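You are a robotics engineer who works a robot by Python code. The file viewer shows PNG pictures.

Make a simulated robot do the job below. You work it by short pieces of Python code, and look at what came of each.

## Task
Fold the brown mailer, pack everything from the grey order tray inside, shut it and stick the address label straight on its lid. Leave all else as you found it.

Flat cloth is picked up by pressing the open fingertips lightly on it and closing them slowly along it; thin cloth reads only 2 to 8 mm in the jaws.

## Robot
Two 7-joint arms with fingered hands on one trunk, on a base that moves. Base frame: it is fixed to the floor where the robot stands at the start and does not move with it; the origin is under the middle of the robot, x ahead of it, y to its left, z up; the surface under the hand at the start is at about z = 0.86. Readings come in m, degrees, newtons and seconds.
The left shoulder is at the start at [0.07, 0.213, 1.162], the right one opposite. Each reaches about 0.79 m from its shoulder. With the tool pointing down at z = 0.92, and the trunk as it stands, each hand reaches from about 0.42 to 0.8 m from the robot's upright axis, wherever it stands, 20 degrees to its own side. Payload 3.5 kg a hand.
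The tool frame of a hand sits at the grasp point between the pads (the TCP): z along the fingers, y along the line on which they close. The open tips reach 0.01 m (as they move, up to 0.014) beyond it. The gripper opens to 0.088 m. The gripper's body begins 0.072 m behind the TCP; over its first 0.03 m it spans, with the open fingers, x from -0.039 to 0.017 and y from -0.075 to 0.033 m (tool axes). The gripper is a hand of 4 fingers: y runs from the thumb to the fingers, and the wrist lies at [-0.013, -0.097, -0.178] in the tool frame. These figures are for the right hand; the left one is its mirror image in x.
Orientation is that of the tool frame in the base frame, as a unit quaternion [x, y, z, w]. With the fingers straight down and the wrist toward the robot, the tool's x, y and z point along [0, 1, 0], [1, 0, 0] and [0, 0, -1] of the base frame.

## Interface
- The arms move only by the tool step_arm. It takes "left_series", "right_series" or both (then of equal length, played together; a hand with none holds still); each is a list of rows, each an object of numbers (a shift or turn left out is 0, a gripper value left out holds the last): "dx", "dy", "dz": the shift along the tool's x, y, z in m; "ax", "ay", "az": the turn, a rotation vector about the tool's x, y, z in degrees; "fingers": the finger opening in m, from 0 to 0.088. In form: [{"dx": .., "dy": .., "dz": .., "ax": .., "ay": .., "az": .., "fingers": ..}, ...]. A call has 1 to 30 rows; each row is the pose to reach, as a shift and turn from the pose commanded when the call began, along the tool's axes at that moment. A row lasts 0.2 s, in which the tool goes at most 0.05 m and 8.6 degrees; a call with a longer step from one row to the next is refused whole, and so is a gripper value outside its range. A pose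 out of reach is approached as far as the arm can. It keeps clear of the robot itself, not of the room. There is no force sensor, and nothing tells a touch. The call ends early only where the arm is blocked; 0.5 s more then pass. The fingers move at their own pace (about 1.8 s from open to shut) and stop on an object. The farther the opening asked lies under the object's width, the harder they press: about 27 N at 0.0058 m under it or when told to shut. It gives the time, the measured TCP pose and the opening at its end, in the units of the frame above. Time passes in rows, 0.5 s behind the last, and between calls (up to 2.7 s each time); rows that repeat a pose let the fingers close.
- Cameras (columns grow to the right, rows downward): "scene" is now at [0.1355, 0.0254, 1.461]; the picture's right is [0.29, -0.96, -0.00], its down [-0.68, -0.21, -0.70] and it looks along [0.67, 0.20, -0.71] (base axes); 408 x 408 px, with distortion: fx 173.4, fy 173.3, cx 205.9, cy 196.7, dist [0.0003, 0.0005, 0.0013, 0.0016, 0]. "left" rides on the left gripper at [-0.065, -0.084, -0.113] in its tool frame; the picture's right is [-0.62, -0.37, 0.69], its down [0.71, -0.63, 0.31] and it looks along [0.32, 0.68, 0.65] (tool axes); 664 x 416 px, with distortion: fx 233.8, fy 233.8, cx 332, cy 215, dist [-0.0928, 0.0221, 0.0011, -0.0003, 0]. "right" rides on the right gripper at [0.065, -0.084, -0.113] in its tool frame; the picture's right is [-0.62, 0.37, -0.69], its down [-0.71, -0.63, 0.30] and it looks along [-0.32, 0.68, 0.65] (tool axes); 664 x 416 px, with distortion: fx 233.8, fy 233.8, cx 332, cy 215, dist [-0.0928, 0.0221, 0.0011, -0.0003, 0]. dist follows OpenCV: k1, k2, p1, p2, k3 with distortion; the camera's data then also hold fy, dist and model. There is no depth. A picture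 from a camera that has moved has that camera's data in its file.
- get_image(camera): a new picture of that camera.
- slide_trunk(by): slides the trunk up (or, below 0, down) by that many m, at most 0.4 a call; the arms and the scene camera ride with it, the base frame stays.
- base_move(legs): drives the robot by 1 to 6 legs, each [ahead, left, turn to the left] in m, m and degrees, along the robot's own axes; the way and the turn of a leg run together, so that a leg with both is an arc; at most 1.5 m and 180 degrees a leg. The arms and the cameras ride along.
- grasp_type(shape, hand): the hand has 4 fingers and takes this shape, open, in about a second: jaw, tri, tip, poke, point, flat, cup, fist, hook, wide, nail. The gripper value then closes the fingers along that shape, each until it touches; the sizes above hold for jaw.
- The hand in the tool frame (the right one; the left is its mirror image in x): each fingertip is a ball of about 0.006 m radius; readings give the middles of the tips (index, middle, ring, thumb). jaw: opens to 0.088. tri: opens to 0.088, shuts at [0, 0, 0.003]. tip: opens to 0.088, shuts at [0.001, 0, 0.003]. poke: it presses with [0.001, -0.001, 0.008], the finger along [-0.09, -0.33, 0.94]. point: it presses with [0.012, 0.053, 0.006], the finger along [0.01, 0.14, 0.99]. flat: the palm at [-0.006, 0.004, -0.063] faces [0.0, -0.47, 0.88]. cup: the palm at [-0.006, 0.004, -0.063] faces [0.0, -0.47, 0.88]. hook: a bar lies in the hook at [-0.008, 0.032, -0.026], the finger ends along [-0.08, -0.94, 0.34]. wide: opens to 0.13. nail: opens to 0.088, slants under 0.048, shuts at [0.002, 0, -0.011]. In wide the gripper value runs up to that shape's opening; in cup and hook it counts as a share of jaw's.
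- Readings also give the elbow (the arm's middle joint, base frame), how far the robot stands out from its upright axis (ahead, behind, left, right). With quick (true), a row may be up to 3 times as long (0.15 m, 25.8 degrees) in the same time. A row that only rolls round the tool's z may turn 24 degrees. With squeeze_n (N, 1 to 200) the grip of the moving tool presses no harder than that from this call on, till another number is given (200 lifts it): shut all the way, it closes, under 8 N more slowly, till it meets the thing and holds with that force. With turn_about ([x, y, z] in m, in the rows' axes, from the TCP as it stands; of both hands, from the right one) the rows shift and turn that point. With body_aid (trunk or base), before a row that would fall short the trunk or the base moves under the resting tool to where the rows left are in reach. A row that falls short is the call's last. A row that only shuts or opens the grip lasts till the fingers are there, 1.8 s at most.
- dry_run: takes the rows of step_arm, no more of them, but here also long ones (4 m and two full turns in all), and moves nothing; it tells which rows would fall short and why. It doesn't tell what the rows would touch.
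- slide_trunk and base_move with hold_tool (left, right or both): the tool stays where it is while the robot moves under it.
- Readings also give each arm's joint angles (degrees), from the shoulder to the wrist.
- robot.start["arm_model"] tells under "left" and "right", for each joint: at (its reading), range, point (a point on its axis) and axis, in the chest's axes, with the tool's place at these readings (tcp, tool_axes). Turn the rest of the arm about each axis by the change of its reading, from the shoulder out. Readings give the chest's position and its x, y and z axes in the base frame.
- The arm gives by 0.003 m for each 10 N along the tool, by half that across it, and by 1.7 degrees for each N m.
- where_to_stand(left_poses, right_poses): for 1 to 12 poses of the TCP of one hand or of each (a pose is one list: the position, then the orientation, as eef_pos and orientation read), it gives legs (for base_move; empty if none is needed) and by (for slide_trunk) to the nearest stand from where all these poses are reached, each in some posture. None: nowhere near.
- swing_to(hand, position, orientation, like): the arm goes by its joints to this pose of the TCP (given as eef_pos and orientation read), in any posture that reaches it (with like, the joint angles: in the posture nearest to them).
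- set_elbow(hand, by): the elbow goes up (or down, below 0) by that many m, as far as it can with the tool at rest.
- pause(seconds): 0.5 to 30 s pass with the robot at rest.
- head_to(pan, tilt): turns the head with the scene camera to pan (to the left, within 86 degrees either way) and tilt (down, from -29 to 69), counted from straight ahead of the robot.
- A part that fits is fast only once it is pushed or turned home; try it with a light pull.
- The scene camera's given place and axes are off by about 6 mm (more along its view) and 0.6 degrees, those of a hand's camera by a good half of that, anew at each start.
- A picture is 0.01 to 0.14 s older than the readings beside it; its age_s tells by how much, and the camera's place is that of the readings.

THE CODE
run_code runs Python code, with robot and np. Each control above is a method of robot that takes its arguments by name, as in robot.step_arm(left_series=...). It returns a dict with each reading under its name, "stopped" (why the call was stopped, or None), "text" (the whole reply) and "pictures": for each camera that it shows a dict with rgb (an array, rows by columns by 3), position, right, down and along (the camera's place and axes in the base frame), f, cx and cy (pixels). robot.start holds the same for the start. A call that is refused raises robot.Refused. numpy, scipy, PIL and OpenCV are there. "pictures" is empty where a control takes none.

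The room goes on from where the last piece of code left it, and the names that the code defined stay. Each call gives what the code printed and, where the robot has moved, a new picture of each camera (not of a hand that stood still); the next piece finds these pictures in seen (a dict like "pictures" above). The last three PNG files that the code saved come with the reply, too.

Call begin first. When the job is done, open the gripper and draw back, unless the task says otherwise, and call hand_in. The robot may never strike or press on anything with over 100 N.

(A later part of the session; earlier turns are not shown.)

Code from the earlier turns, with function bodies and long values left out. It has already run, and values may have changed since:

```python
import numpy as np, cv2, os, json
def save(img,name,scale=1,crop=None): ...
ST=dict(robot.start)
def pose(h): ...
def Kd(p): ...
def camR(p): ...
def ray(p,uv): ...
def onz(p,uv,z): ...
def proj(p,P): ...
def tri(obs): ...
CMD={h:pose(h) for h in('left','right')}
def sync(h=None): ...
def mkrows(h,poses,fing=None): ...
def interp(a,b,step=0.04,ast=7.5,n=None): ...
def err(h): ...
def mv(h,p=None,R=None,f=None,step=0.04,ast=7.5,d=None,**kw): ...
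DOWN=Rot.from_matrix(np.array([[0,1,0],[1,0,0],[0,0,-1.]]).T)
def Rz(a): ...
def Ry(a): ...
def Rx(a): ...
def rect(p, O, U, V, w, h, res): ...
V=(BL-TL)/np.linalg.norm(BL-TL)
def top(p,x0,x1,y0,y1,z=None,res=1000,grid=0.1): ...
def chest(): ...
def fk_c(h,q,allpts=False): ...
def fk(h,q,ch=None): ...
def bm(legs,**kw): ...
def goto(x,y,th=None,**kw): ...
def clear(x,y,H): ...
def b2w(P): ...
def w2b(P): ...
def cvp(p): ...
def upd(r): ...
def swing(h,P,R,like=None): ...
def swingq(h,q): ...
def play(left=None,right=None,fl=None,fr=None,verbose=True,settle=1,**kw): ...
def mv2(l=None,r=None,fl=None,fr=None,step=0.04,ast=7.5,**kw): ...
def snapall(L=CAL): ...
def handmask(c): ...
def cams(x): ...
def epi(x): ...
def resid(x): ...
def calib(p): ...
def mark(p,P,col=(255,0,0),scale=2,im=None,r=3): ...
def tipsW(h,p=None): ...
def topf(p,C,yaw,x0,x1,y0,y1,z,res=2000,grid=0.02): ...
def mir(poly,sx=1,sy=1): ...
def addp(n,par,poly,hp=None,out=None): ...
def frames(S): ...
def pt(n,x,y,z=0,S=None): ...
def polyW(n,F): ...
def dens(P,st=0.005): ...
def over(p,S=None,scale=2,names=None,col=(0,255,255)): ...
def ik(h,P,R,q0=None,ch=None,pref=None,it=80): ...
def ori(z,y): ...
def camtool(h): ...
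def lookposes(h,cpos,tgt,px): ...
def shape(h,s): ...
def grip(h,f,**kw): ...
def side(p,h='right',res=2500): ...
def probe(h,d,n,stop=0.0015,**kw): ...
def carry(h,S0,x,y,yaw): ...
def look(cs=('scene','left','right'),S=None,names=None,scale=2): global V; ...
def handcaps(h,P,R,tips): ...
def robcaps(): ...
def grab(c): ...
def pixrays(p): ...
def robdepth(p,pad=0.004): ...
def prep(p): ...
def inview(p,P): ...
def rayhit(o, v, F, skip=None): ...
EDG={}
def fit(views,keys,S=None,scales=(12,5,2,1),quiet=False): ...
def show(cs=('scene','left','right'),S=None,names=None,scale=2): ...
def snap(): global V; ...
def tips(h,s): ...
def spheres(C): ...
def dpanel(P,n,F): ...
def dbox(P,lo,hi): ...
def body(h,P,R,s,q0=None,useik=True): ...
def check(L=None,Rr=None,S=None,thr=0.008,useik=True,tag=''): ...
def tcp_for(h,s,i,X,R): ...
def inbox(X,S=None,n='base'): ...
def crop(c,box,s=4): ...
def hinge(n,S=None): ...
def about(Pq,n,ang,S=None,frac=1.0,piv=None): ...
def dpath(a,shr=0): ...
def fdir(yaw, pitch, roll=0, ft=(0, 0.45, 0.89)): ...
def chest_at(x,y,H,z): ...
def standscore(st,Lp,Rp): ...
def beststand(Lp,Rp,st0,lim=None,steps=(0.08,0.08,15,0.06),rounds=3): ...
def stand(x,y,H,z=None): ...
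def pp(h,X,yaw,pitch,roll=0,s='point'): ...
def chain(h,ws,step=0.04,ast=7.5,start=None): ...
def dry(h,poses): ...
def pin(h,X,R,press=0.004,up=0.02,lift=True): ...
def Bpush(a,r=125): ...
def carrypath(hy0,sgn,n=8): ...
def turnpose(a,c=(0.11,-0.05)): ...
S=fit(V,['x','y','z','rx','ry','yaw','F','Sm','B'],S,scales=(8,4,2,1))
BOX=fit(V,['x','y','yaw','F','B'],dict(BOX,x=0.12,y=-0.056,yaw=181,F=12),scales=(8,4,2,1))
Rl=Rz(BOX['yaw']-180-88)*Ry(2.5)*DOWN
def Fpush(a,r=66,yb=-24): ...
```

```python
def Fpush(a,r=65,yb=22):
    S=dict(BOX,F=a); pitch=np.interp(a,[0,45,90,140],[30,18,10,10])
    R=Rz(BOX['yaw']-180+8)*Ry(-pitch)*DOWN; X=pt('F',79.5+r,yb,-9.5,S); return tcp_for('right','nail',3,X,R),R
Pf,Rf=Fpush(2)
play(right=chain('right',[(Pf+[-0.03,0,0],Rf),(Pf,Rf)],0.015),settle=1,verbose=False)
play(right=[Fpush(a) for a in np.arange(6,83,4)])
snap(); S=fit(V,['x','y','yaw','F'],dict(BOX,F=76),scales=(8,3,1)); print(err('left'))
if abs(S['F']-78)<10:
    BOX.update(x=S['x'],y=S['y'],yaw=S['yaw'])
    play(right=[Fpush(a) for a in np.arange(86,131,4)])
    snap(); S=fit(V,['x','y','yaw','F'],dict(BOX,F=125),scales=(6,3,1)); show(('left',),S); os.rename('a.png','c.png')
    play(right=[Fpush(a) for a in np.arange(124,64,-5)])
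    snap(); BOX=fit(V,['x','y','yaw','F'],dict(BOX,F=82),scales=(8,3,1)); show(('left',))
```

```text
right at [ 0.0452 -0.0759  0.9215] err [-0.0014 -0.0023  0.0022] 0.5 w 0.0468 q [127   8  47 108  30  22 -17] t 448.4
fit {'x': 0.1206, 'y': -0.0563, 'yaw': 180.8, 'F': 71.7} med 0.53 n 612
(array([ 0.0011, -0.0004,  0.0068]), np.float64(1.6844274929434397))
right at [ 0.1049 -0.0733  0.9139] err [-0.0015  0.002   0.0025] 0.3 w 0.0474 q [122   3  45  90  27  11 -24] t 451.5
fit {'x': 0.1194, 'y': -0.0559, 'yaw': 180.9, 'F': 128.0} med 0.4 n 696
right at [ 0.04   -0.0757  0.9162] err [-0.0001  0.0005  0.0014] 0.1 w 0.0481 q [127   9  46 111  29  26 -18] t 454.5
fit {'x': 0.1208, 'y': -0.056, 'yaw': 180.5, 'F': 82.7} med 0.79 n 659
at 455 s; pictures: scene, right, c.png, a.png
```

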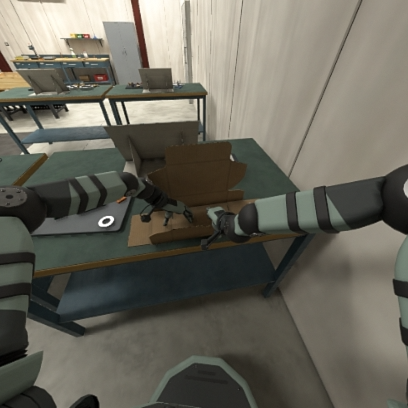

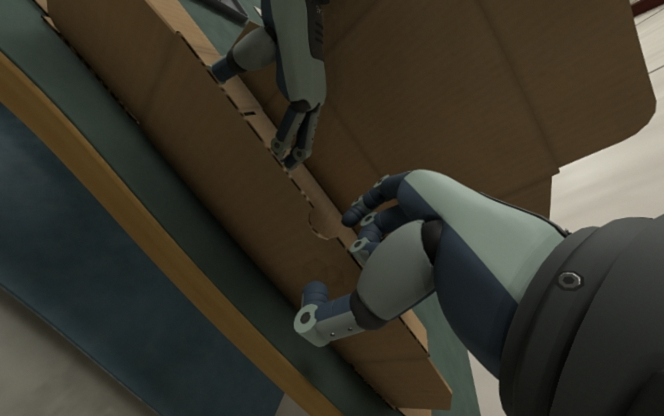

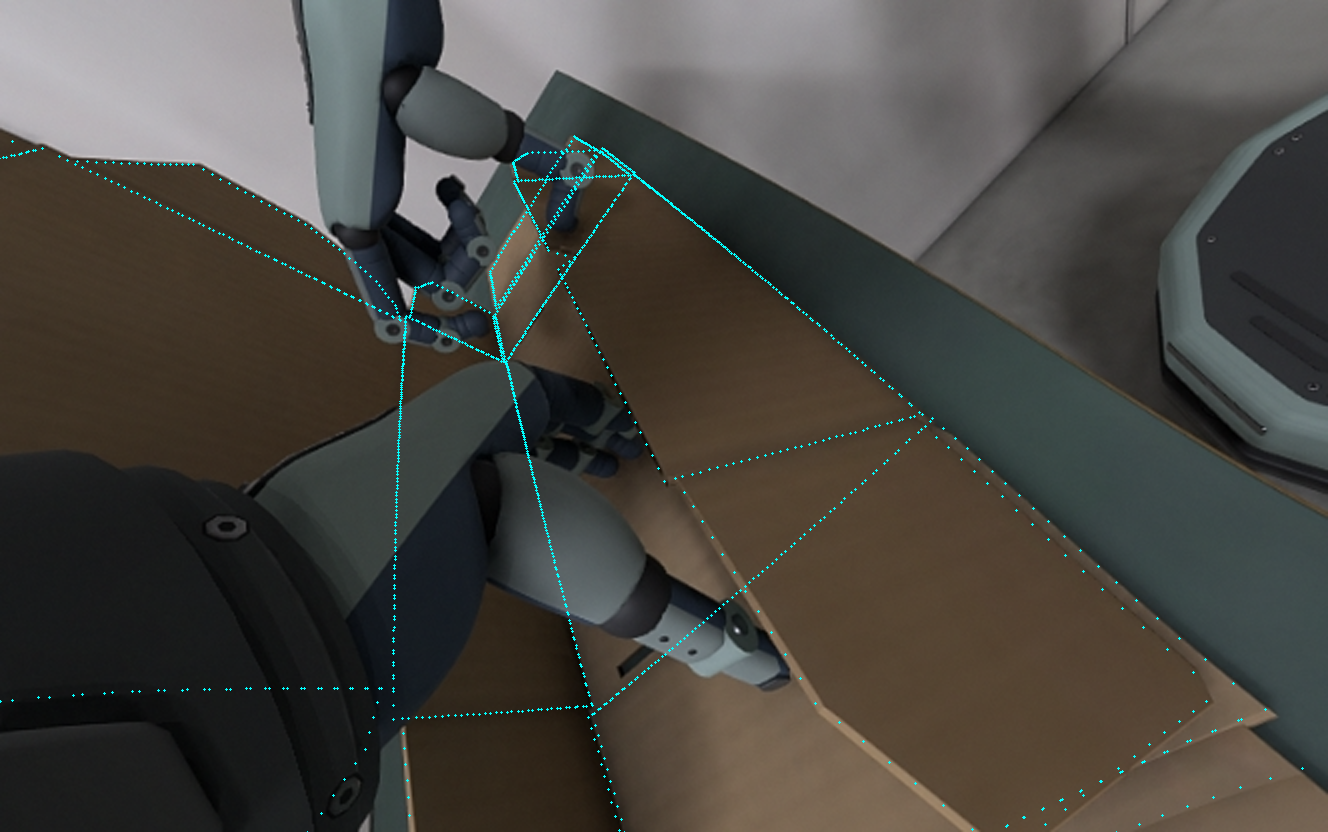

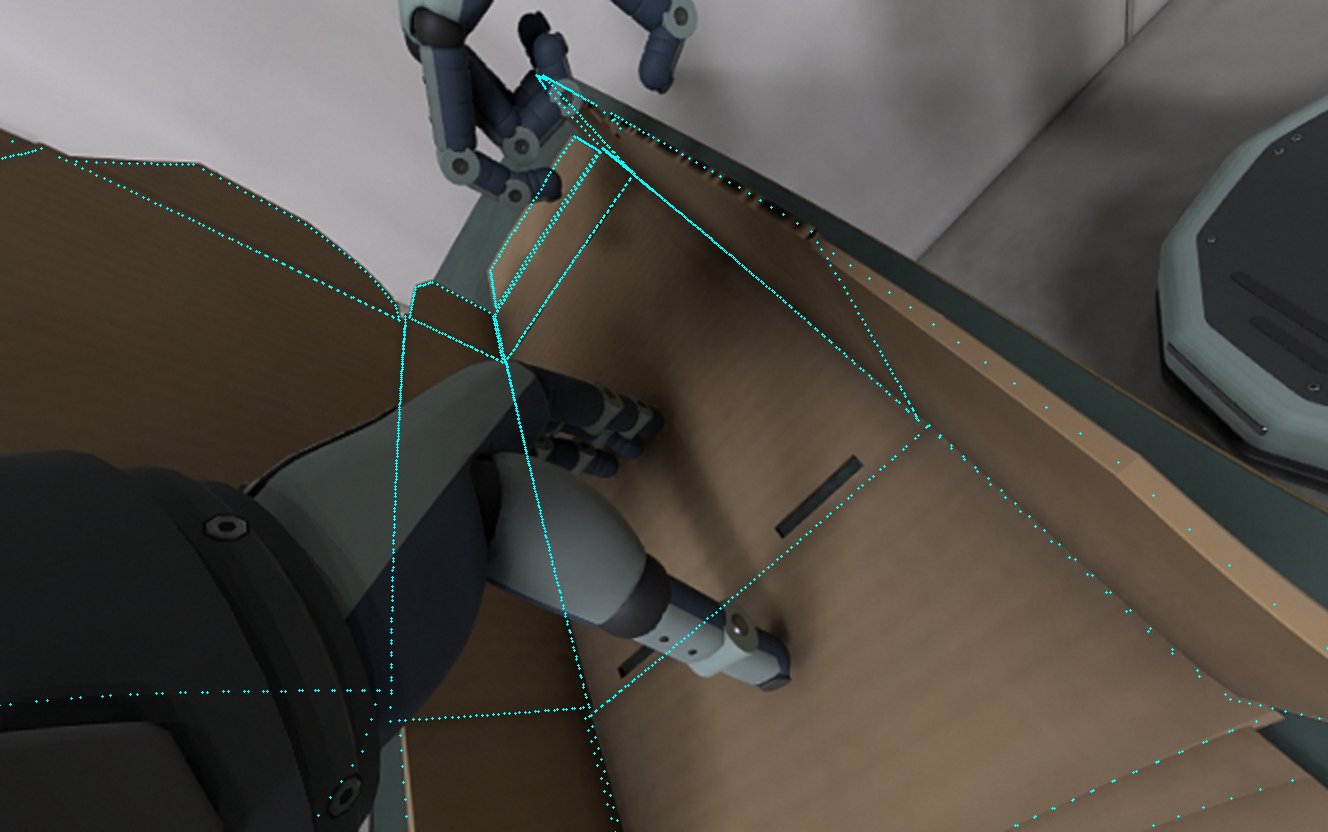

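```python
play(right=[Fpush(a) for a in list(np.arange(72,126,6))+[126,128,130]])
snap(); S=fit(V,['x','y','yaw','F'],dict(BOX,F=127),scales=(4,2,1))
play(right=[Fpush(a) for a in np.arange(124,68,-6)])
mv('right',d=[0,0,0.04])
snap(); BOX=fit(V,['x','y','yaw','F','B'],dict(BOX,F=90),scales=(5,3,1)); show(('left','right'))
```

```text
right at [ 0.1047 -0.0753  0.9121] err [-0.0019 -0.0002  0.0007] 0.2 w 0.0471 q [122   3  45  90  27  11 -23] t 457.6
fit {'x': 0.1193, 'y': -0.0552, 'yaw': 180.9, 'F': 128.4} med 0.37 n 684
right at [ 0.0444 -0.0752  0.9156] err [0.0032 0.0004 0.0003] 0.4 w 0.0476 q [126   9  47 110  30  26 -18] t 460.1
right at [ 0.0415 -0.076   0.9561] err [ 0.0003 -0.0004  0.0008] 0.1 w 0.0476 q [132  10  49 111  32  21 -16] t 460.8
fit {'x': 0.1183, 'y': -0.0565, 'yaw': 181.0, 'F': 89.6, 'B': 93.0} med 0.51 n 745
at 461 s; pictures: scene, right, a.png, b.png
```

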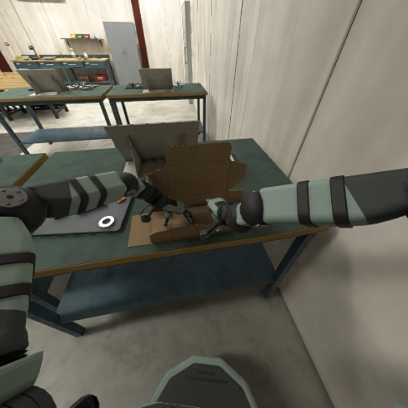

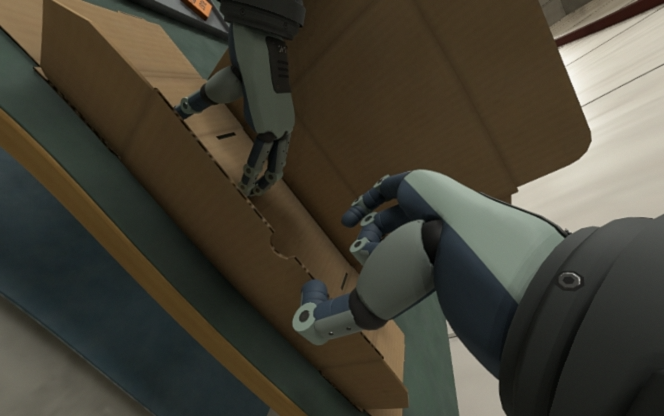

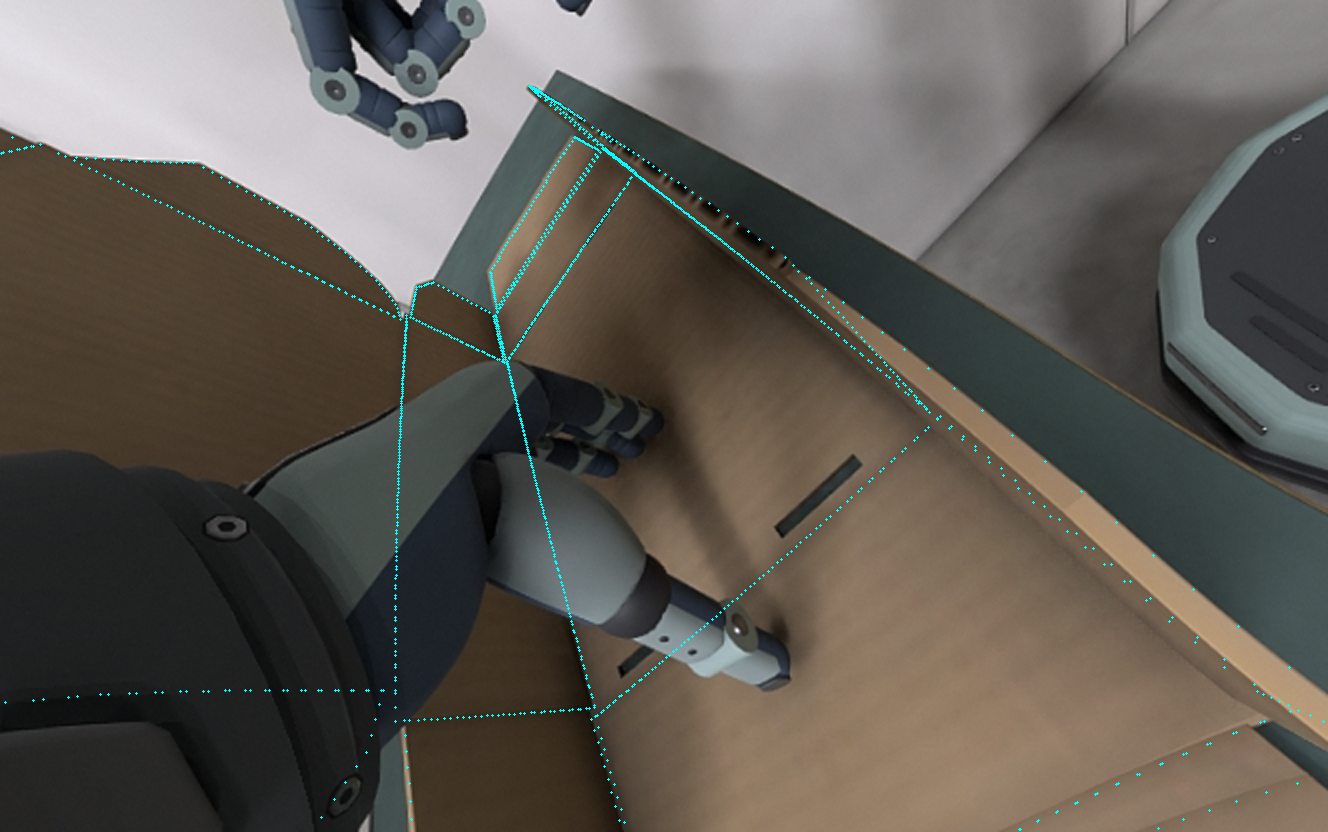

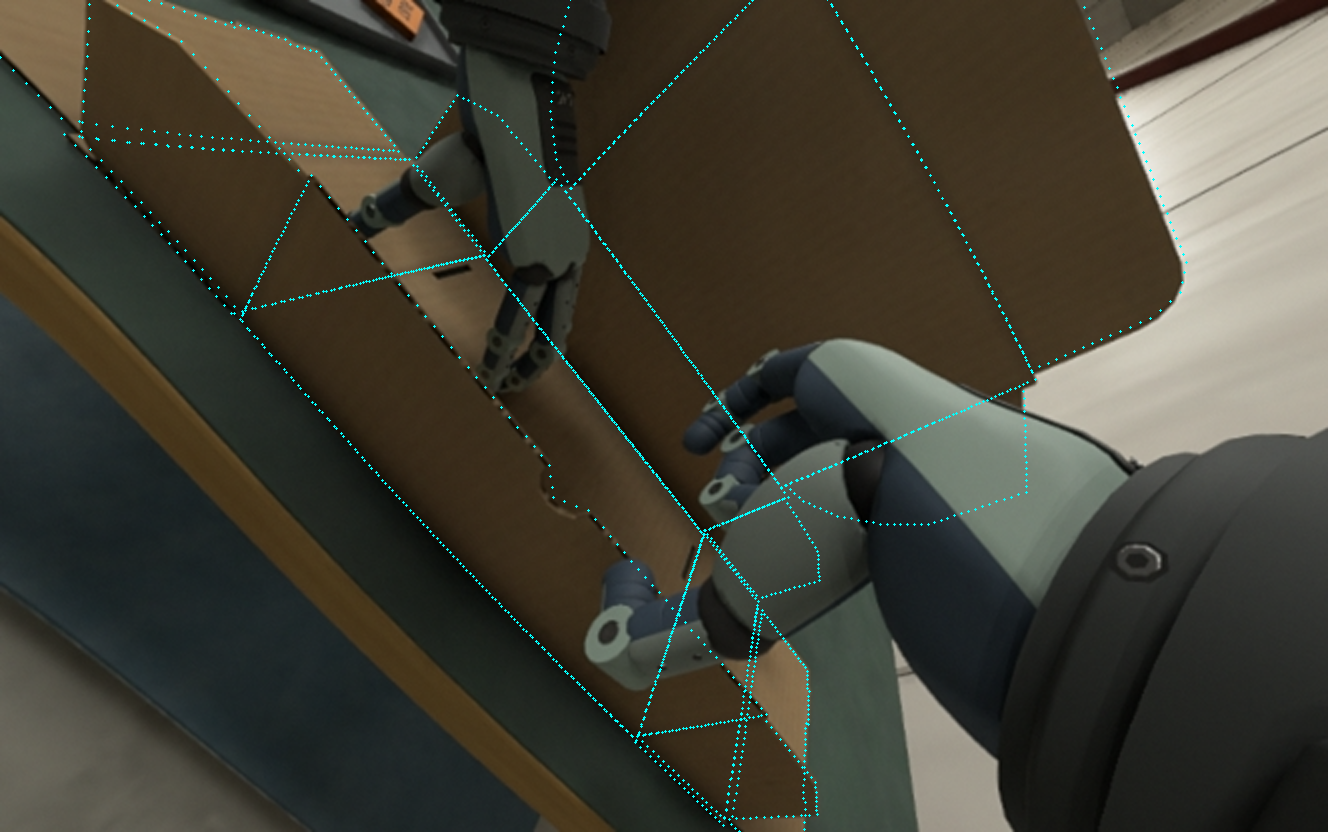

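```python
def ear_push(h,n,a,r=60,zz=22):
    s=1 if n[-1]=='p' else -1; fx=1 if n[1]=='F' else -1; S=dict(BOX,**{n:a})
    X=pt(n,fx*(79.5+zz),s*(122.5+r),-9.5,S)
    yaw=np.interp(a,[0,90,140],[55,85,100]) if fx>0 else np.interp(a,[0,60,140],[105,95,65])
    R=fdir(BOX['yaw']-180+s*yaw,-55); return tcp_for(h,'point',0,X,R),R
def lid_back(h,a,yb=60,r=170):
    S=dict(BOX,B=a); X=pt('L',-79.5-r,yb,8,S); R=fdir(BOX['yaw']-180+np.sign(yb)*20,-35); return tcp_for(h,'point',0,X,R),R
HOLD=(pt('base',5,-80,8.5),Rz(BOX['yaw']-180-70)*Ry(1)*DOWN,0.07)
for n in('eFp','eBp'):
    for a in(-10,0,30,60,90,120,140): check(HOLD if a==140 else None,(*ear_push('right',n,a),'point'),dict(BOX,**{'eFp':95,n:max(a,0)}),tag=f'{n} {a}',useik=False)
for a in (95,70,50): check(HOLD,(*lid_back('right',a),'point'),dict(BOX,B=a),useik=False)
print(beststand([HOLD[:2]],[lid_back('right',50),ear_push('right','eFp',0),ear_push('right','eFp',140),ear_push('right','eBp',-10),ear_push('right','eBp',140)],(-0.34,0.03,0,1.15),lim=lambda t:t[1]>-0.03))
```

```text
eFp -10 R 
eFp 0 R i1-eFp:1 i2-eFp:0
eFp 30 R i1-eFp:5 i2-eFp:0
eFp 60 R i1-eFp:7 i2-eFp:0
eFp 90 R i2-eFp:-0
eFp 120 R i2-eFp:-0
eFp 140 L i2-base:-2 m2-base:-2 r2-base:1 t2-base:-1 t2-Sm:2 i2-table:0 m2-table:0 r2-table:3 t2-table:2 | R i2-eFp:-0 | hh i1-i2:111
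eBp -10 R 
eBp 0 R i1-eBp:6 i2-eBp:0
eBp 30 R i2-eBp:0
eBp 60 R i2-eBp:-0
eBp 90 R i2-eBp:-0
eBp 120 R i1-eBp:6 i2-eBp:0
eBp 140 L i2-base:-2 m2-base:-2 r2-base:1 t2-base:-1 t2-Sm:2 i2-table:0 m2-table:0 r2-table:3 t2-table:2 | R i1-eBp:5 i2-eBp:0 | hh i1-i2:108
 L i2-base:-2 m2-base:-2 r2-base:1 t2-base:-1 t2-Sm:2 i2-table:0 m2-table:0 r2-table:3 t2-table:2 | R i2-L:1 | hh pm-i2:140
 L i2-base:-2 m2-base:-2 r2-base:1 t2-base:-1 t2-Sm:2 i2-table:0 m2-table:0 r2-table:3 t2-table:2 | R i2-L:1 | hh pi-t1:153
 L i2-base:-2 m2-base:-2 r2-base:1 t2-base:-1 t2-Sm:2 i2-table:0 m2-table:0 r2-table:3 t2-table:2 | R i2-L:1 | hh pi-cam:129
(array([-0.28,  0.07,  0.  ,  1.15]), np.float64(18.665047128314264))
at 461 s; pictures: none, as the robot has not moved
```

```python
mv2((CMD['left'][0]+[0,0,0.11],None),(CMD['right'][0]+[0.0,-0.06,0.05],None),step=0.025); sync()
upd(robot.slide_trunk(by=0.04,hold_tool='both')); sync()
def goto_hold(x,y,th,hold='both'):
    X,Y,H=ST['robot x, y, heading']; d=Rz(-H).apply([x-X,y-Y,0]); t=(th-H+180)%360-180
    legs=[[float(d[0]),float(d[1]),0]]+([[0,0,float(t)]] if abs(t)>0.5 else [])
    return bm(legs,hold_tool=hold)
mv('right',[0.12,-0.17,1.03],Rz(20)*DOWN,verbose=False)
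goto_hold(-0.30,0.07,0)
shape('right','point'); upd(robot.head_to(pan=-15,tilt=55))
print(pose('left')[0],pose('right')[0],ST['left_joint angles'],ST['right_joint angles'])
snap(); BOX=fit(V,['x','y','yaw','F','B'],scales=(5,3,1))
```

```text
left at [0.1129 0.0469 0.9733] err [ 0.0014  0.0014 -0.0022] 0.3 w 0.0875 q [124  32  50  78  34 -44 -96] t 463.2
right at [ 0.0417 -0.1353  1.0061] err [0.0005 0.0003 0.0008] 0.2 w 0.0476 q [140  21  46 112  30  12 -24] t 463.2
base [np.float64(-0.3007), np.float64(0.0667), 0.2] None [] [0.473, 0.265, 0.372, 0.53] 472.3
[0.1102 0.0439 0.9732] [ 0.117  -0.1736  1.03  ] [122.5, 23.1, 61.0, 111.4, 28.0, -19.8, -78.8] [169.4, 56.4, 23.5, 135.6, 44.0, -3.0, -41.2]
fit {'x': 0.1204, 'y': -0.0558, 'yaw': 181.2, 'F': 88.2, 'B': 87.8} med 0.51 n 795
at 475 s; pictures: scene, right, left
```

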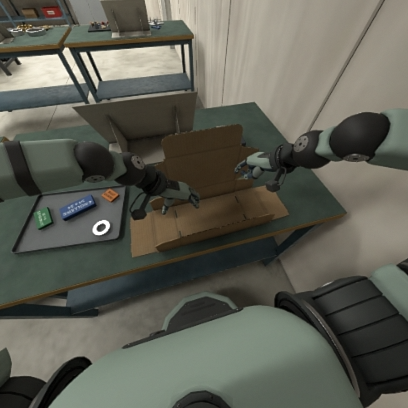

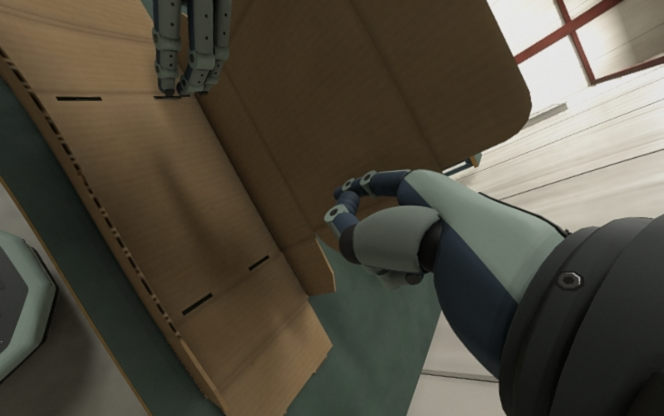

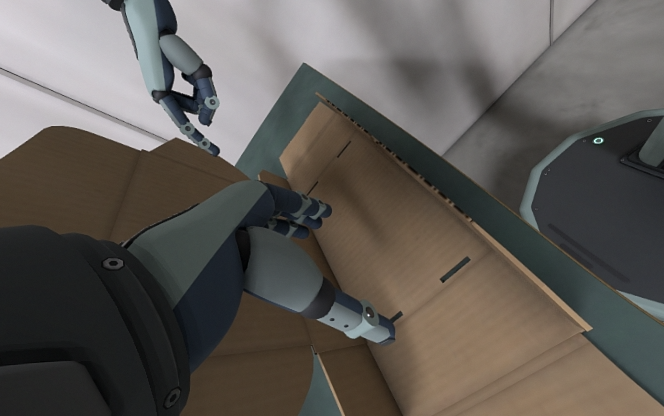

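```python
check((*pose('left'),0.088),(*pose('right'),'point'),thr=0.03)
S=fit(V,['x','y','yaw','F','B','L','Dm','Dp'],scales=(3,1)); show(('left','right','scene'),S)
```

```text
L q[122, 23, 61, 111, 28, -20, -79]  m33  | R q[160, 63, 38, 135, 54, -2, -42]  m9  | hh r1-i2:127
fit {'x': 0.1204, 'y': -0.0558, 'yaw': 181.2, 'F': 88.1, 'B': 88.8, 'L': -0.6, 'Dm': 0.1, 'Dp': -0.5} med 0.49 n 805
at 475 s; pictures: a.png, b.png, c.png
```

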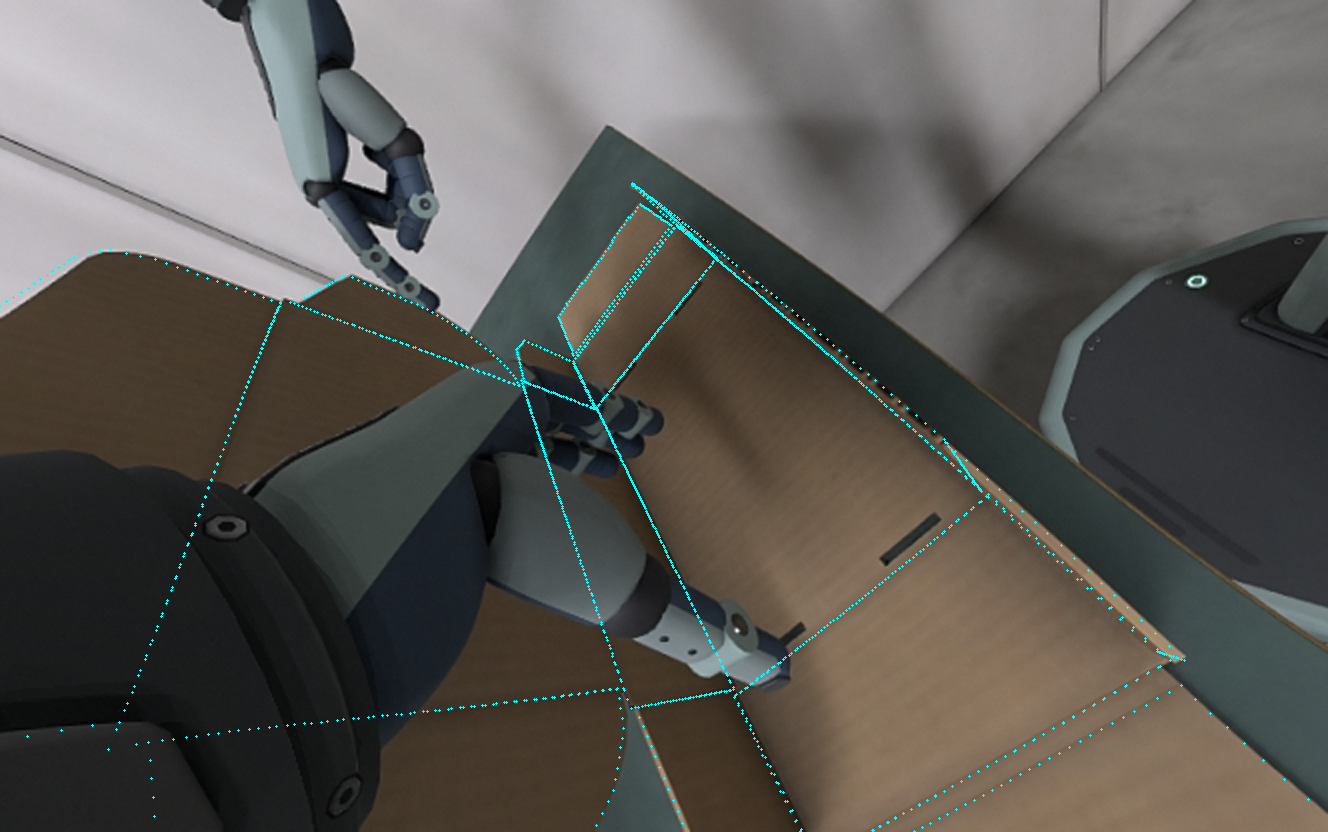

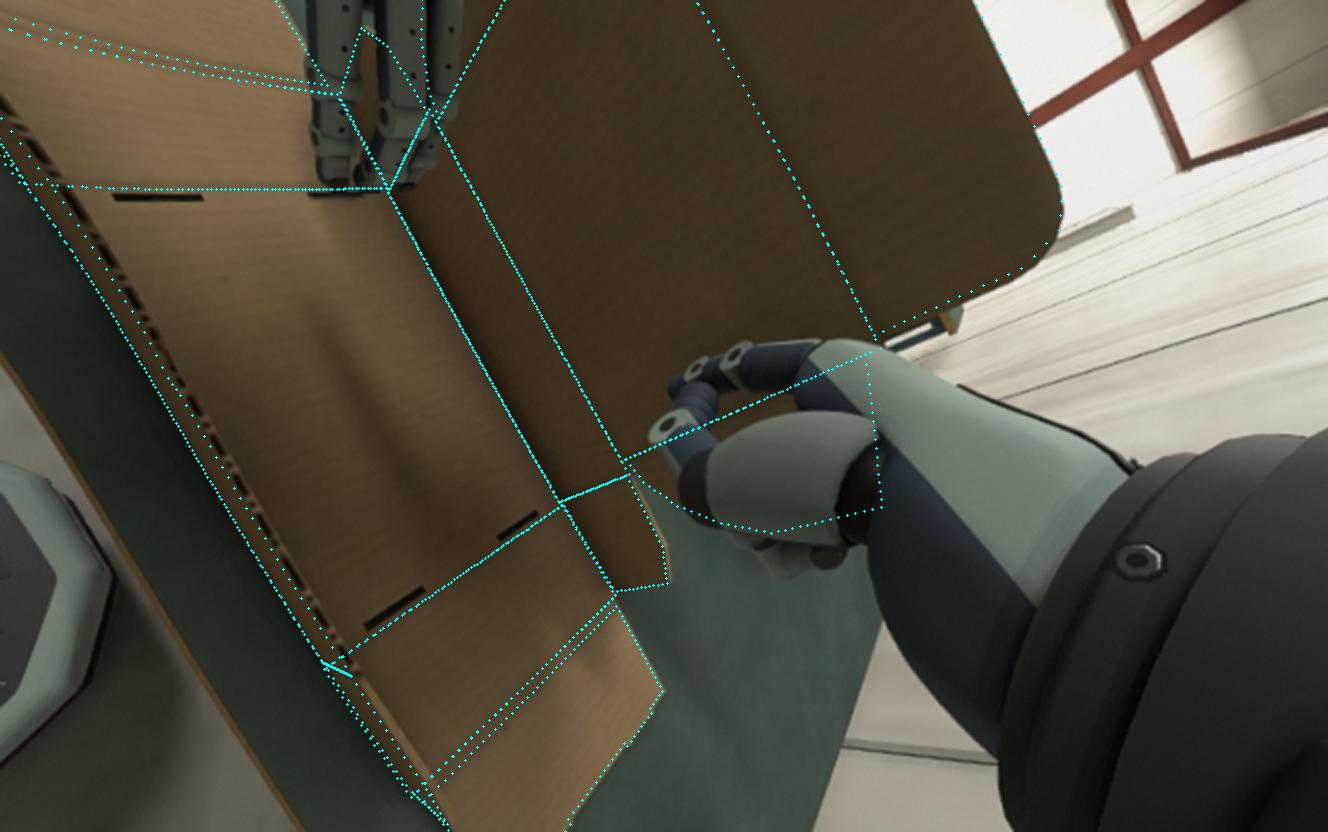

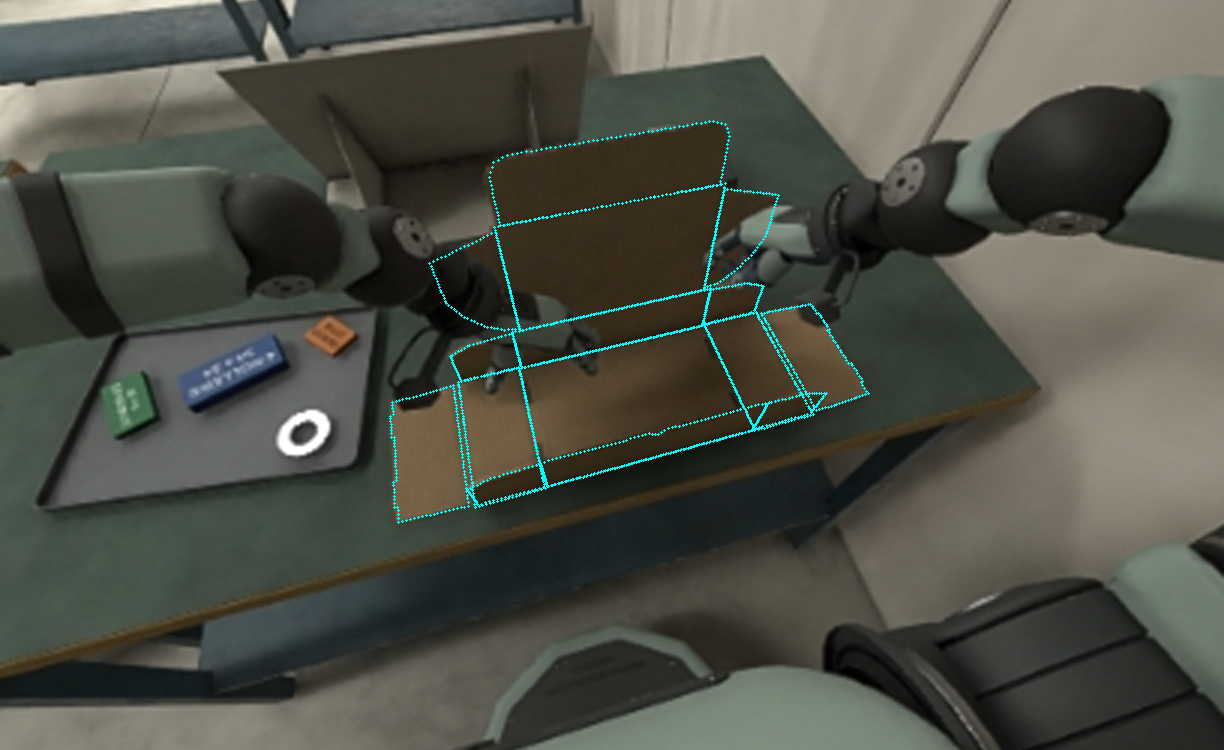

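```python
BOX.update(B=88.5,L=-0.5,F=89)
Rl=Rz(BOX['yaw']-180-70)*Ry(1)*DOWN
mv('left',pt('base',5,-68,110),Rl,f=0.06,verbose=False)
pin('left',pt('base',5,-68),Rl,0.004,lift=False)
def safe(h,ps,s,S=None,other=None,every=2):
    for w in ps[::every]+[ps[-1]]:
        a=(*w,s); check(*( (a,other) if h=='left' else (other,a)),S=S,useik=False,thr=0.006,tag=w[0])
e0=ear_push('right','eFp',-18)
ws=[(e0[0]+[0,0,0.09],e0[1]),e0]
print(dry('right',ws+[ear_push('right','eFp',a) for a in range(0,141,20)]))
safe('right',chain('right',ws),'point')
```

```text
left at [0.1146 0.0104 0.8721] err [ 0.0006 -0.0017  0.0046] 0.8 w 0.0541 q [109  15  56 112  24   9 -66] t 480.1
every row is in reach
[ 0.0928 -0.1962  1.0168] R 
[ 0.0448 -0.2413  0.9901] R 
[-0.0033 -0.2865  0.9635] R 
[-0.0033 -0.2865  0.9035] R 
[-0.0033 -0.2865  0.8735] R
at 480 s; pictures: scene, left
```

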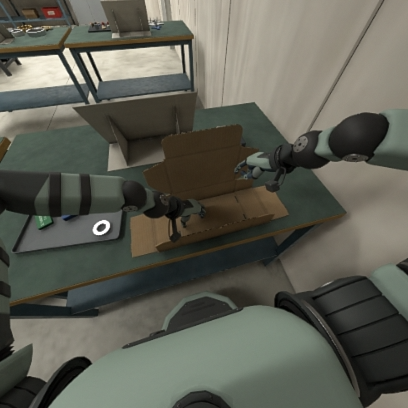

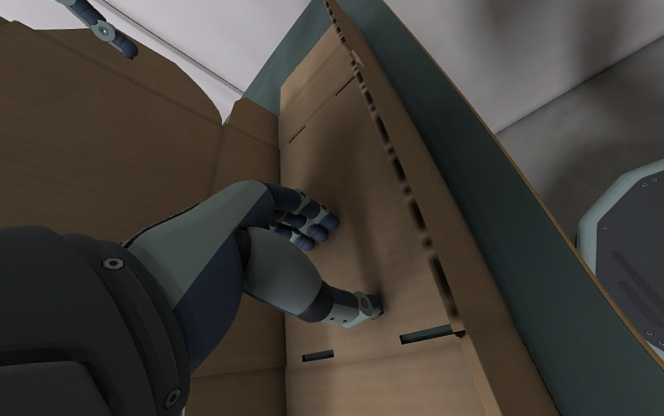

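```python
def fold_ear(h,n,amax,a0=-12,back=70):
    r=play(**{h:[ear_push(h,n,a) for a in list(np.arange(a0,amax-3,6))+[amax]]},verbose=False); print(err(h),ST['stands out'])
    snap(); S=dict(BOX,**{n:amax-5}); global VM; VM=V
    oc='left' if h=='right' else 'right'; im1=over(V[oc],S,2)
    play(**{h:[ear_push(h,n,a) for a in np.arange(amax-6,back-1,-8)]},verbose=False)
    snap(); S[n]=90; im2=over(V[oc],S,2)
    return im1,im2
r=play(right=chain('right',ws,0.03),settle=2); sync('right')
i1,i2=fold_ear('right','eFp',138)
save(np.hstack([i1[:420,400:900],i2[:420,400:900]]),'a.png',1.5); save(over(V['right'],dict(BOX,eFp=90)),'b.png')
```

```text
right at [-0.0017 -0.2849  0.8714] err [ 0.0016  0.0016 -0.0021] 0.1 w 0.0 q [ 122  117   59  123   65  -20 -133] t 483.5
(array([-0.0015, -0.0005,  0.0021]), np.float64(0.2998685181937889)) [0.499, 0.265, 0.335, 0.538]
at 491 s; pictures: scene, right, left, a.png, b.png
```

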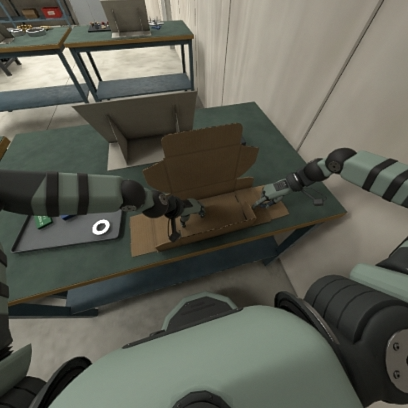

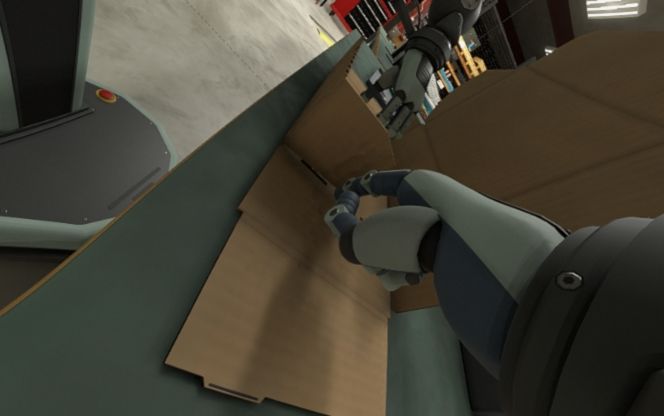

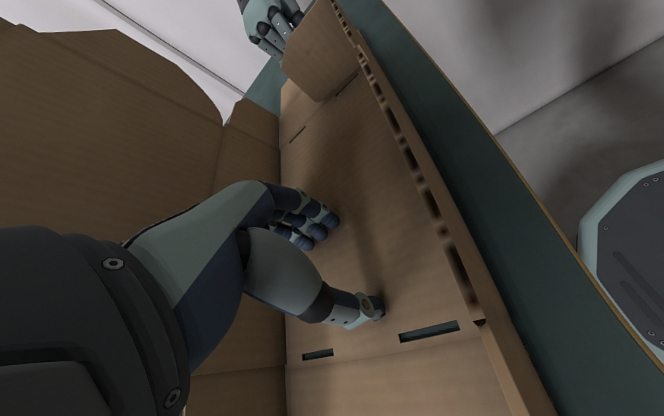

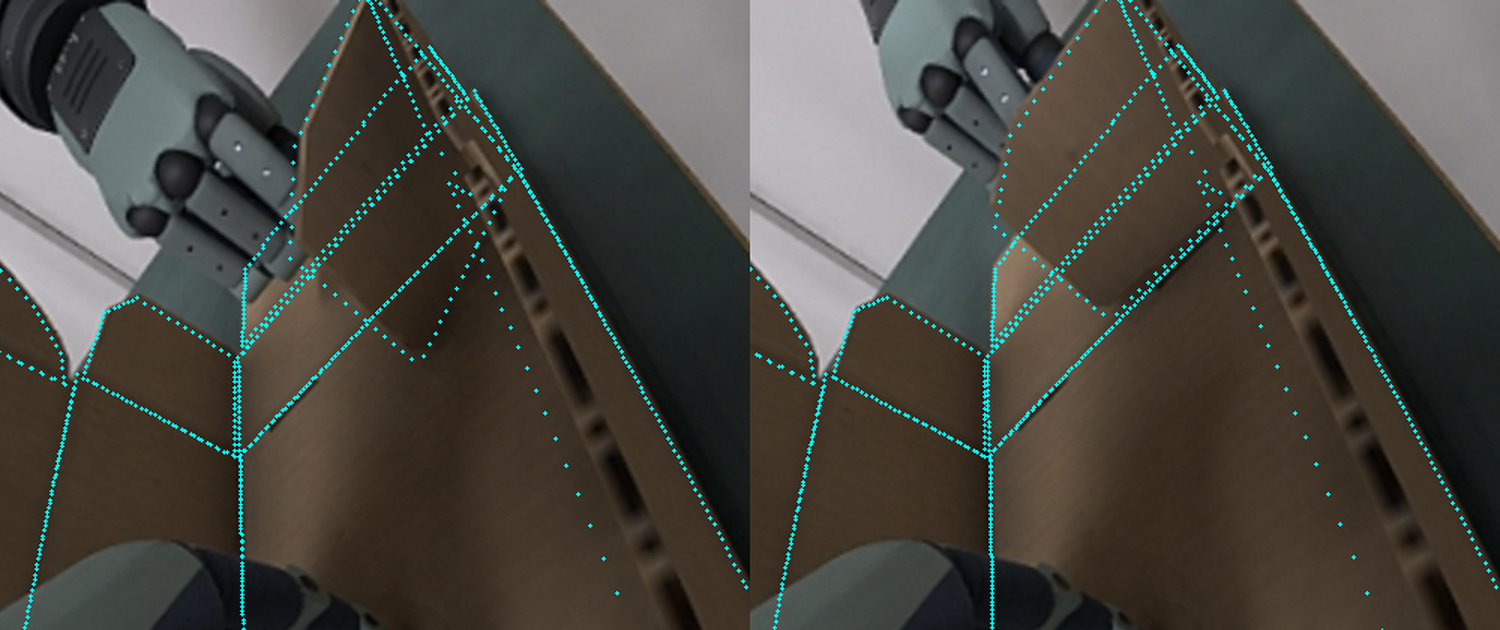

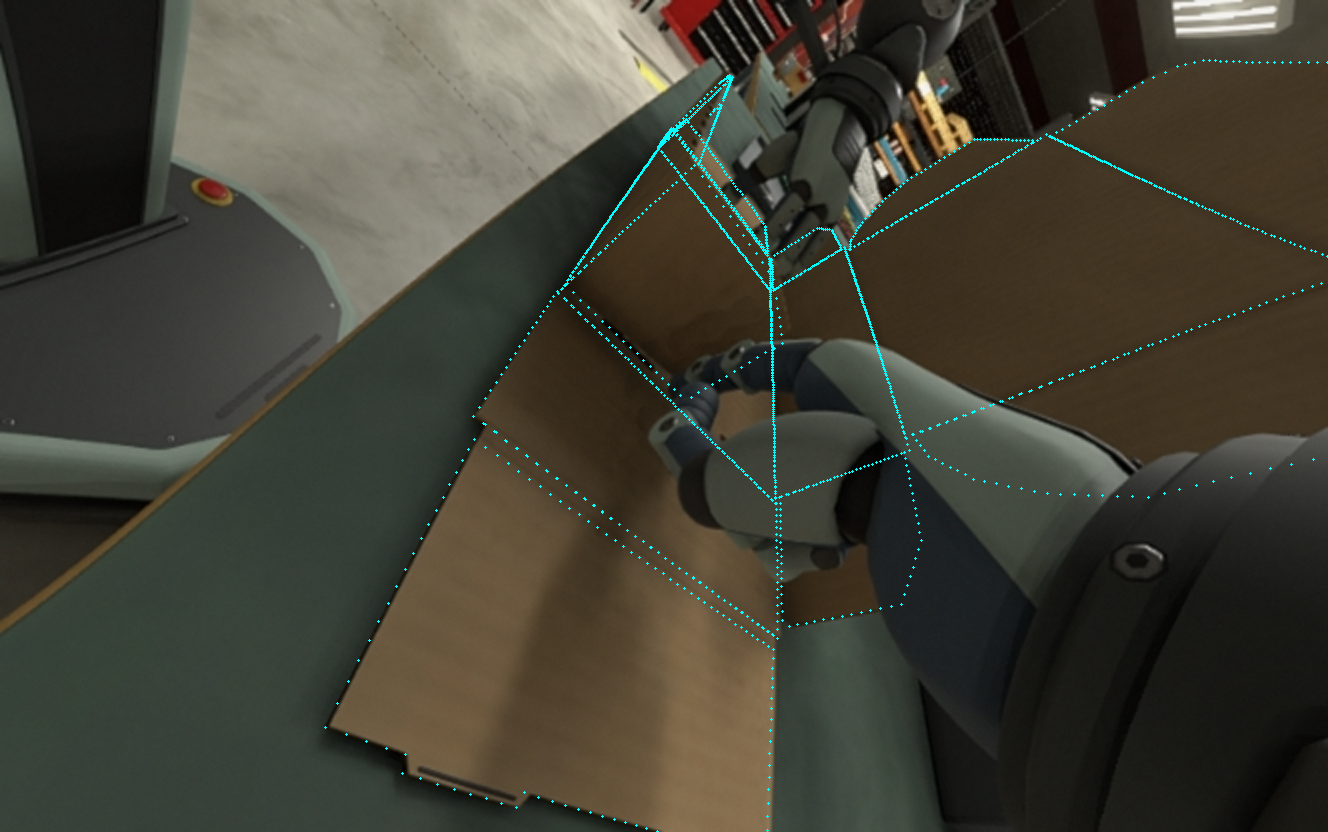

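```python
def gradimg(p):
    if 'gx' not in p:
        g=np.log(p['rgb'].astype(np.float32)+8); g=cv2.GaussianBlur(g,(0,0),0.8)
        p['gx']=cv2.Sobel(g,cv2.CV_32F,1,0,ksize=3)/8; p['gy']=cv2.Sobel(g,cv2.CV_32F,0,1,ksize=3)/8
        if 'rd' not in p: p['rd']=robdepth(p)
def escore(views,S,names):
    F=frames(S); tot=0;cnt=0
    for p in views:
        gradimg(p)
        for n in names:
            E,N=EDG[n]; R,t=F[n]; P=E@R.T+t; uv,ok=inview(p,P); Q=P-p['position']; dist=np.linalg.norm(Q,axis=1)
            ok&=rayhit(p['position'],Q/dist[:,None],F,skip=n)>dist-0.006
            i=np.where(ok)[0]
            if not len(i): continue
            u=uv[i].round().astype(int); i=i[p['rd'][u[:,1],u[:,0]]>dist[i]]
            if not len(i): continue
            T=np.cross(N[i],[0,0,1])@R.T; d=proj(p,P[i]+0.002*T)-uv[i]; d/=np.linalg.norm(d,axis=1,keepdims=True)+1e-9
            m=uv[i].astype(np.float32); gx=cv2.remap(p['gx'],m[None,:,0],m[None,:,1],cv2.INTER_LINEAR)[0]; gy=cv2.remap(p['gy'],m[None,:,0],m[None,:,1],cv2.INTER_LINEAR)[0]
            gn=np.linalg.norm(gx*d[:,1:2]-gy*d[:,0:1],axis=1); gt=np.linalg.norm(gx*d[:,0:1]+gy*d[:,1:2],axis=1)
            tot+=np.tanh(np.maximum(gn-gt,0)/0.08).sum(); cnt+=len(i)
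    return tot/(cnt+15)
def scan(key,lo,hi,names=None,S=None,views=None,st=2):
    S=dict(S or BOX); views=list((views or V).values()); A=np.arange(lo,hi+.1,st)
    sc=np.array([escore(views,dict(S,**{key:a}),names or [key]) for a in A]); o=np.argsort(-sc)[:4]
    print(key,[(float(A[i]),round(float(sc[i]),2)) for i in o],'median',round(float(np.median(sc)),2)); return float(A[o[0]])
def zoom(c,P,half=0.12,S=None,names=None,size=700,ov=True,p=None):
    p=p or V[c]; u=proj(p,[P])[0]; r=half*p['f']/((np.array(P)-p['position'])@p['along']); s=max(2,int(round(size/(2*r))))
    im=over(p,S,s,names if ov else []); M=np.float32([[1,0,size/2-(u[0]+.5)*s],[0,1,size/2-(u[1]+.5)*s]]); return cv2.warpAffine(im,M,(size,size))
BOX['eFp']=90
BOX['F']=scan('F',78,96,st=1); BOX['eFp']=scan('eFp',70,115); BOX['F']=scan('F',78,96,['F','eFp','eFm'],st=1)
save(np.hstack([zoom('scene',pt('base',20,110,30),ov=False),zoom('scene',pt('base',20,110,30))]),'a.png')
```

```text
F [(82.0, 0.7), (86.0, 0.68), (81.0, 0.67), (80.0, 0.66)] median 0.54
eFp [(94.0, 0.52), (92.0, 0.5), (96.0, 0.49), (90.0, 0.46)] median 0.35
F [(82.0, 0.68), (86.0, 0.64), (83.0, 0.64), (81.0, 0.63)] median 0.51
at 491 s; pictures: a.png
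```

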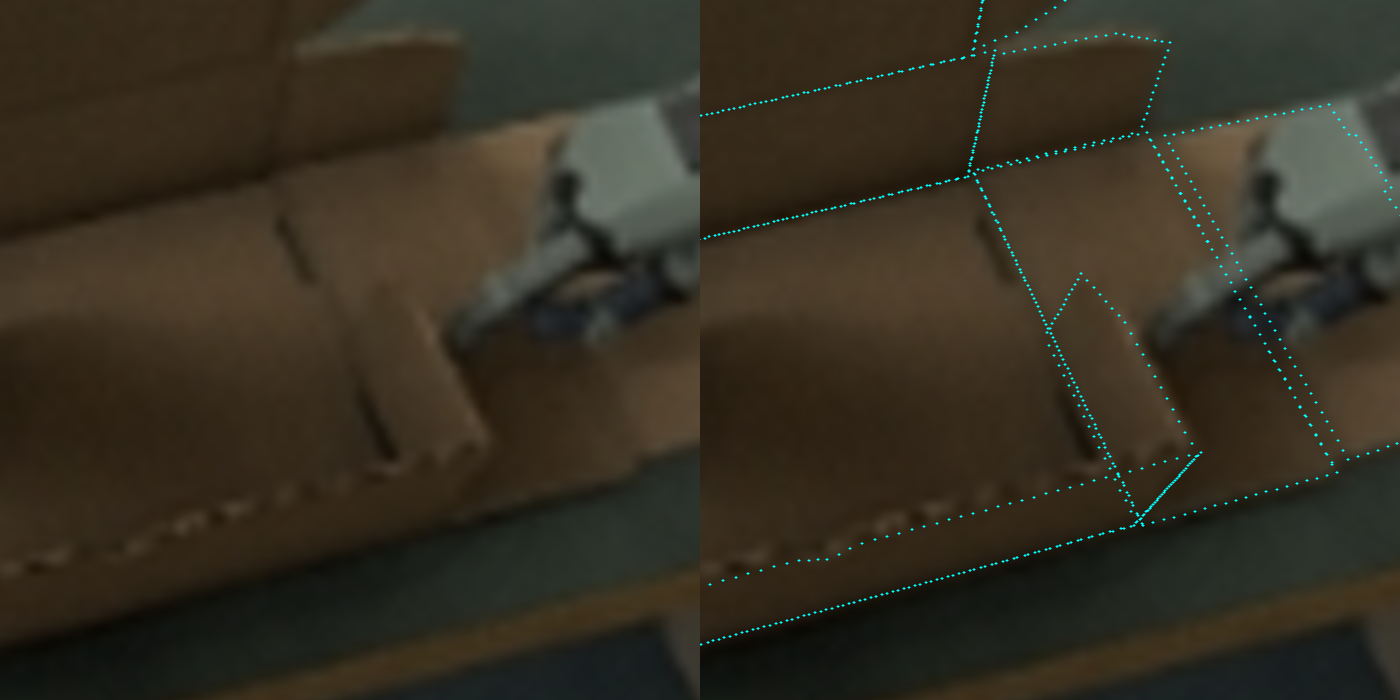

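```python
BOX.update(F=84,eFp=93)
e0=ear_push('right','eBp',-14); P,R=CMD['right']
ws=[(P+[0,-0.05,0.02],R),(e0[0]+[-0.05,-0.055,0.015],e0[1]),(e0[0]+[0,-0.055,0.015],e0[1]),e0]
print(dry('right',ws+[ear_push('right','eBp',a) for a in range(0,141,20)]))
safe('right',chain('right',ws),'point',every=1)
```

```text
right hand would fall short: row 3, 4 (row 3: the arm is stretched; short by 0.03 m and 0.0 degrees; another posture of the arm reaches the last pose; with body_aid the robot looks for a place from which the rows are in reach)
[ 0.1036 -0.2829  0.885 ] R 
[ 0.1036 -0.3079  0.895 ] R 
[ 0.1289 -0.3148  0.8933] R 
[ 0.1542 -0.3218  0.8917] R 
[ 0.1795 -0.3287  0.89  ] R 
[ 0.2048 -0.3356  0.8884] R 
[ 0.2298 -0.3356  0.8884] R 
[ 0.2548 -0.3356  0.8884] R 
[ 0.2548 -0.3081  0.8809] R 
[ 0.2548 -0.2806  0.8734] R 
[ 0.2548 -0.2806  0.8734] R
at 491 s; pictures: scene
```

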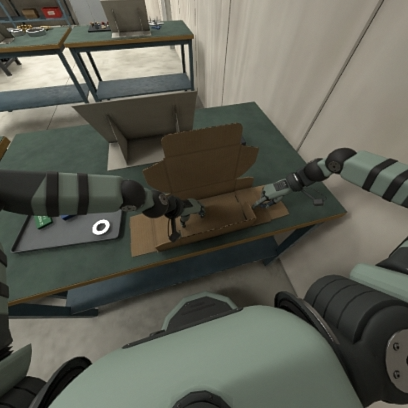

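```python
def ear_push(h,n,a,r=61,zz=22):
    s=1 if n[-1]=='p' else -1; fx=1 if n[1]=='F' else -1; S=dict(BOX,**{n:a})
    X=pt(n,fx*(79.5+zz),s*(122.5+r),-9.5,S)
    yaw=np.interp(a,[0,90,140],[55,85,100]) if fx>0 else np.interp(a,[-10,10,60,140],[88,95,92,65])
    R=fdir(BOX['yaw']-180+s*yaw,-55); return tcp_for(h,'point',0,X,R),R
e0=ear_push('right','eBp',-7)
ws=[(P+[0,-0.04,0.02],R),(e0[0]+[-0.04,-0.032,0.008],e0[1]),(e0[0]+[0,-0.030,0.008],e0[1]),e0]
print(dry('right',ws+[ear_push('right','eBp',a) for a in range(0,141,20)]))
safe('right',chain('right',ws,0.02),'point',every=2)
```

```text
every row is in reach
[ 0.1036 -0.2712  0.8816] R 
[ 0.1036 -0.2979  0.895 ] R 
[ 0.1396 -0.3074  0.8896] R 
[ 0.1756 -0.317   0.8842] R 
[ 0.2069 -0.321   0.8815] R 
[ 0.2336 -0.3197  0.8815] R 
[ 0.2336 -0.2897  0.8735] R 
[ 0.2336 -0.2897  0.8735] R
at 491 s; pictures: scene
```

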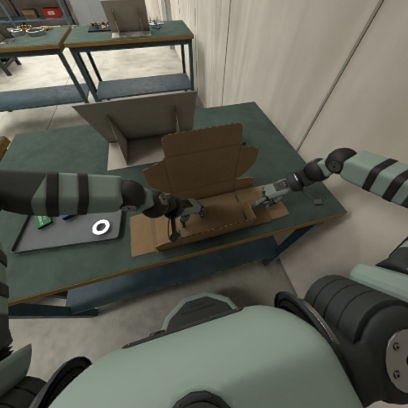

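```python
r=play(right=chain('right',ws,0.02),settle=2); print(ST['stands out'])
if r['ok']:
    sync('right'); i1,i2=fold_ear('right','eBp',138,a0=-3)
    BOX['eBp']=90; BOX=fit(V,['x','y','yaw','B'],scales=(5,2,1)); BOX['eBp']=scan('eBp',70,115); BOX['eFp']=scan('eFp',70,115)
    i2=over(V['left'],BOX,2); save(np.hstack([i1[:420,400:900],i2[:420,400:900]]),'a.png',1.5)
```

```text
right at [ 0.2324 -0.2904  0.8766] err [-0.0012 -0.0007  0.0031] 0.2 w 0.0 q [ 101   44   41   49   34  -75 -146] t 494.7
[0.594, 0.265, 0.334, 0.538]
(array([ 0.0007,  0.0009, -0.0016]), np.float64(0.4611553330718121)) [0.485, 0.265, 0.334, 0.56]
fit {'x': 0.1195, 'y': -0.0553, 'yaw': 181.3, 'B': 89.9} med 0.68 n 856
eBp [(92.0, 0.61), (90.0, 0.61), (88.0, 0.6), (86.0, 0.59)] median 0.44
eFp [(92.0, 0.48), (90.0, 0.45), (94.0, 0.45), (88.0, 0.42)] median 0.3
at 502 s; pictures: scene, right, a.png
```

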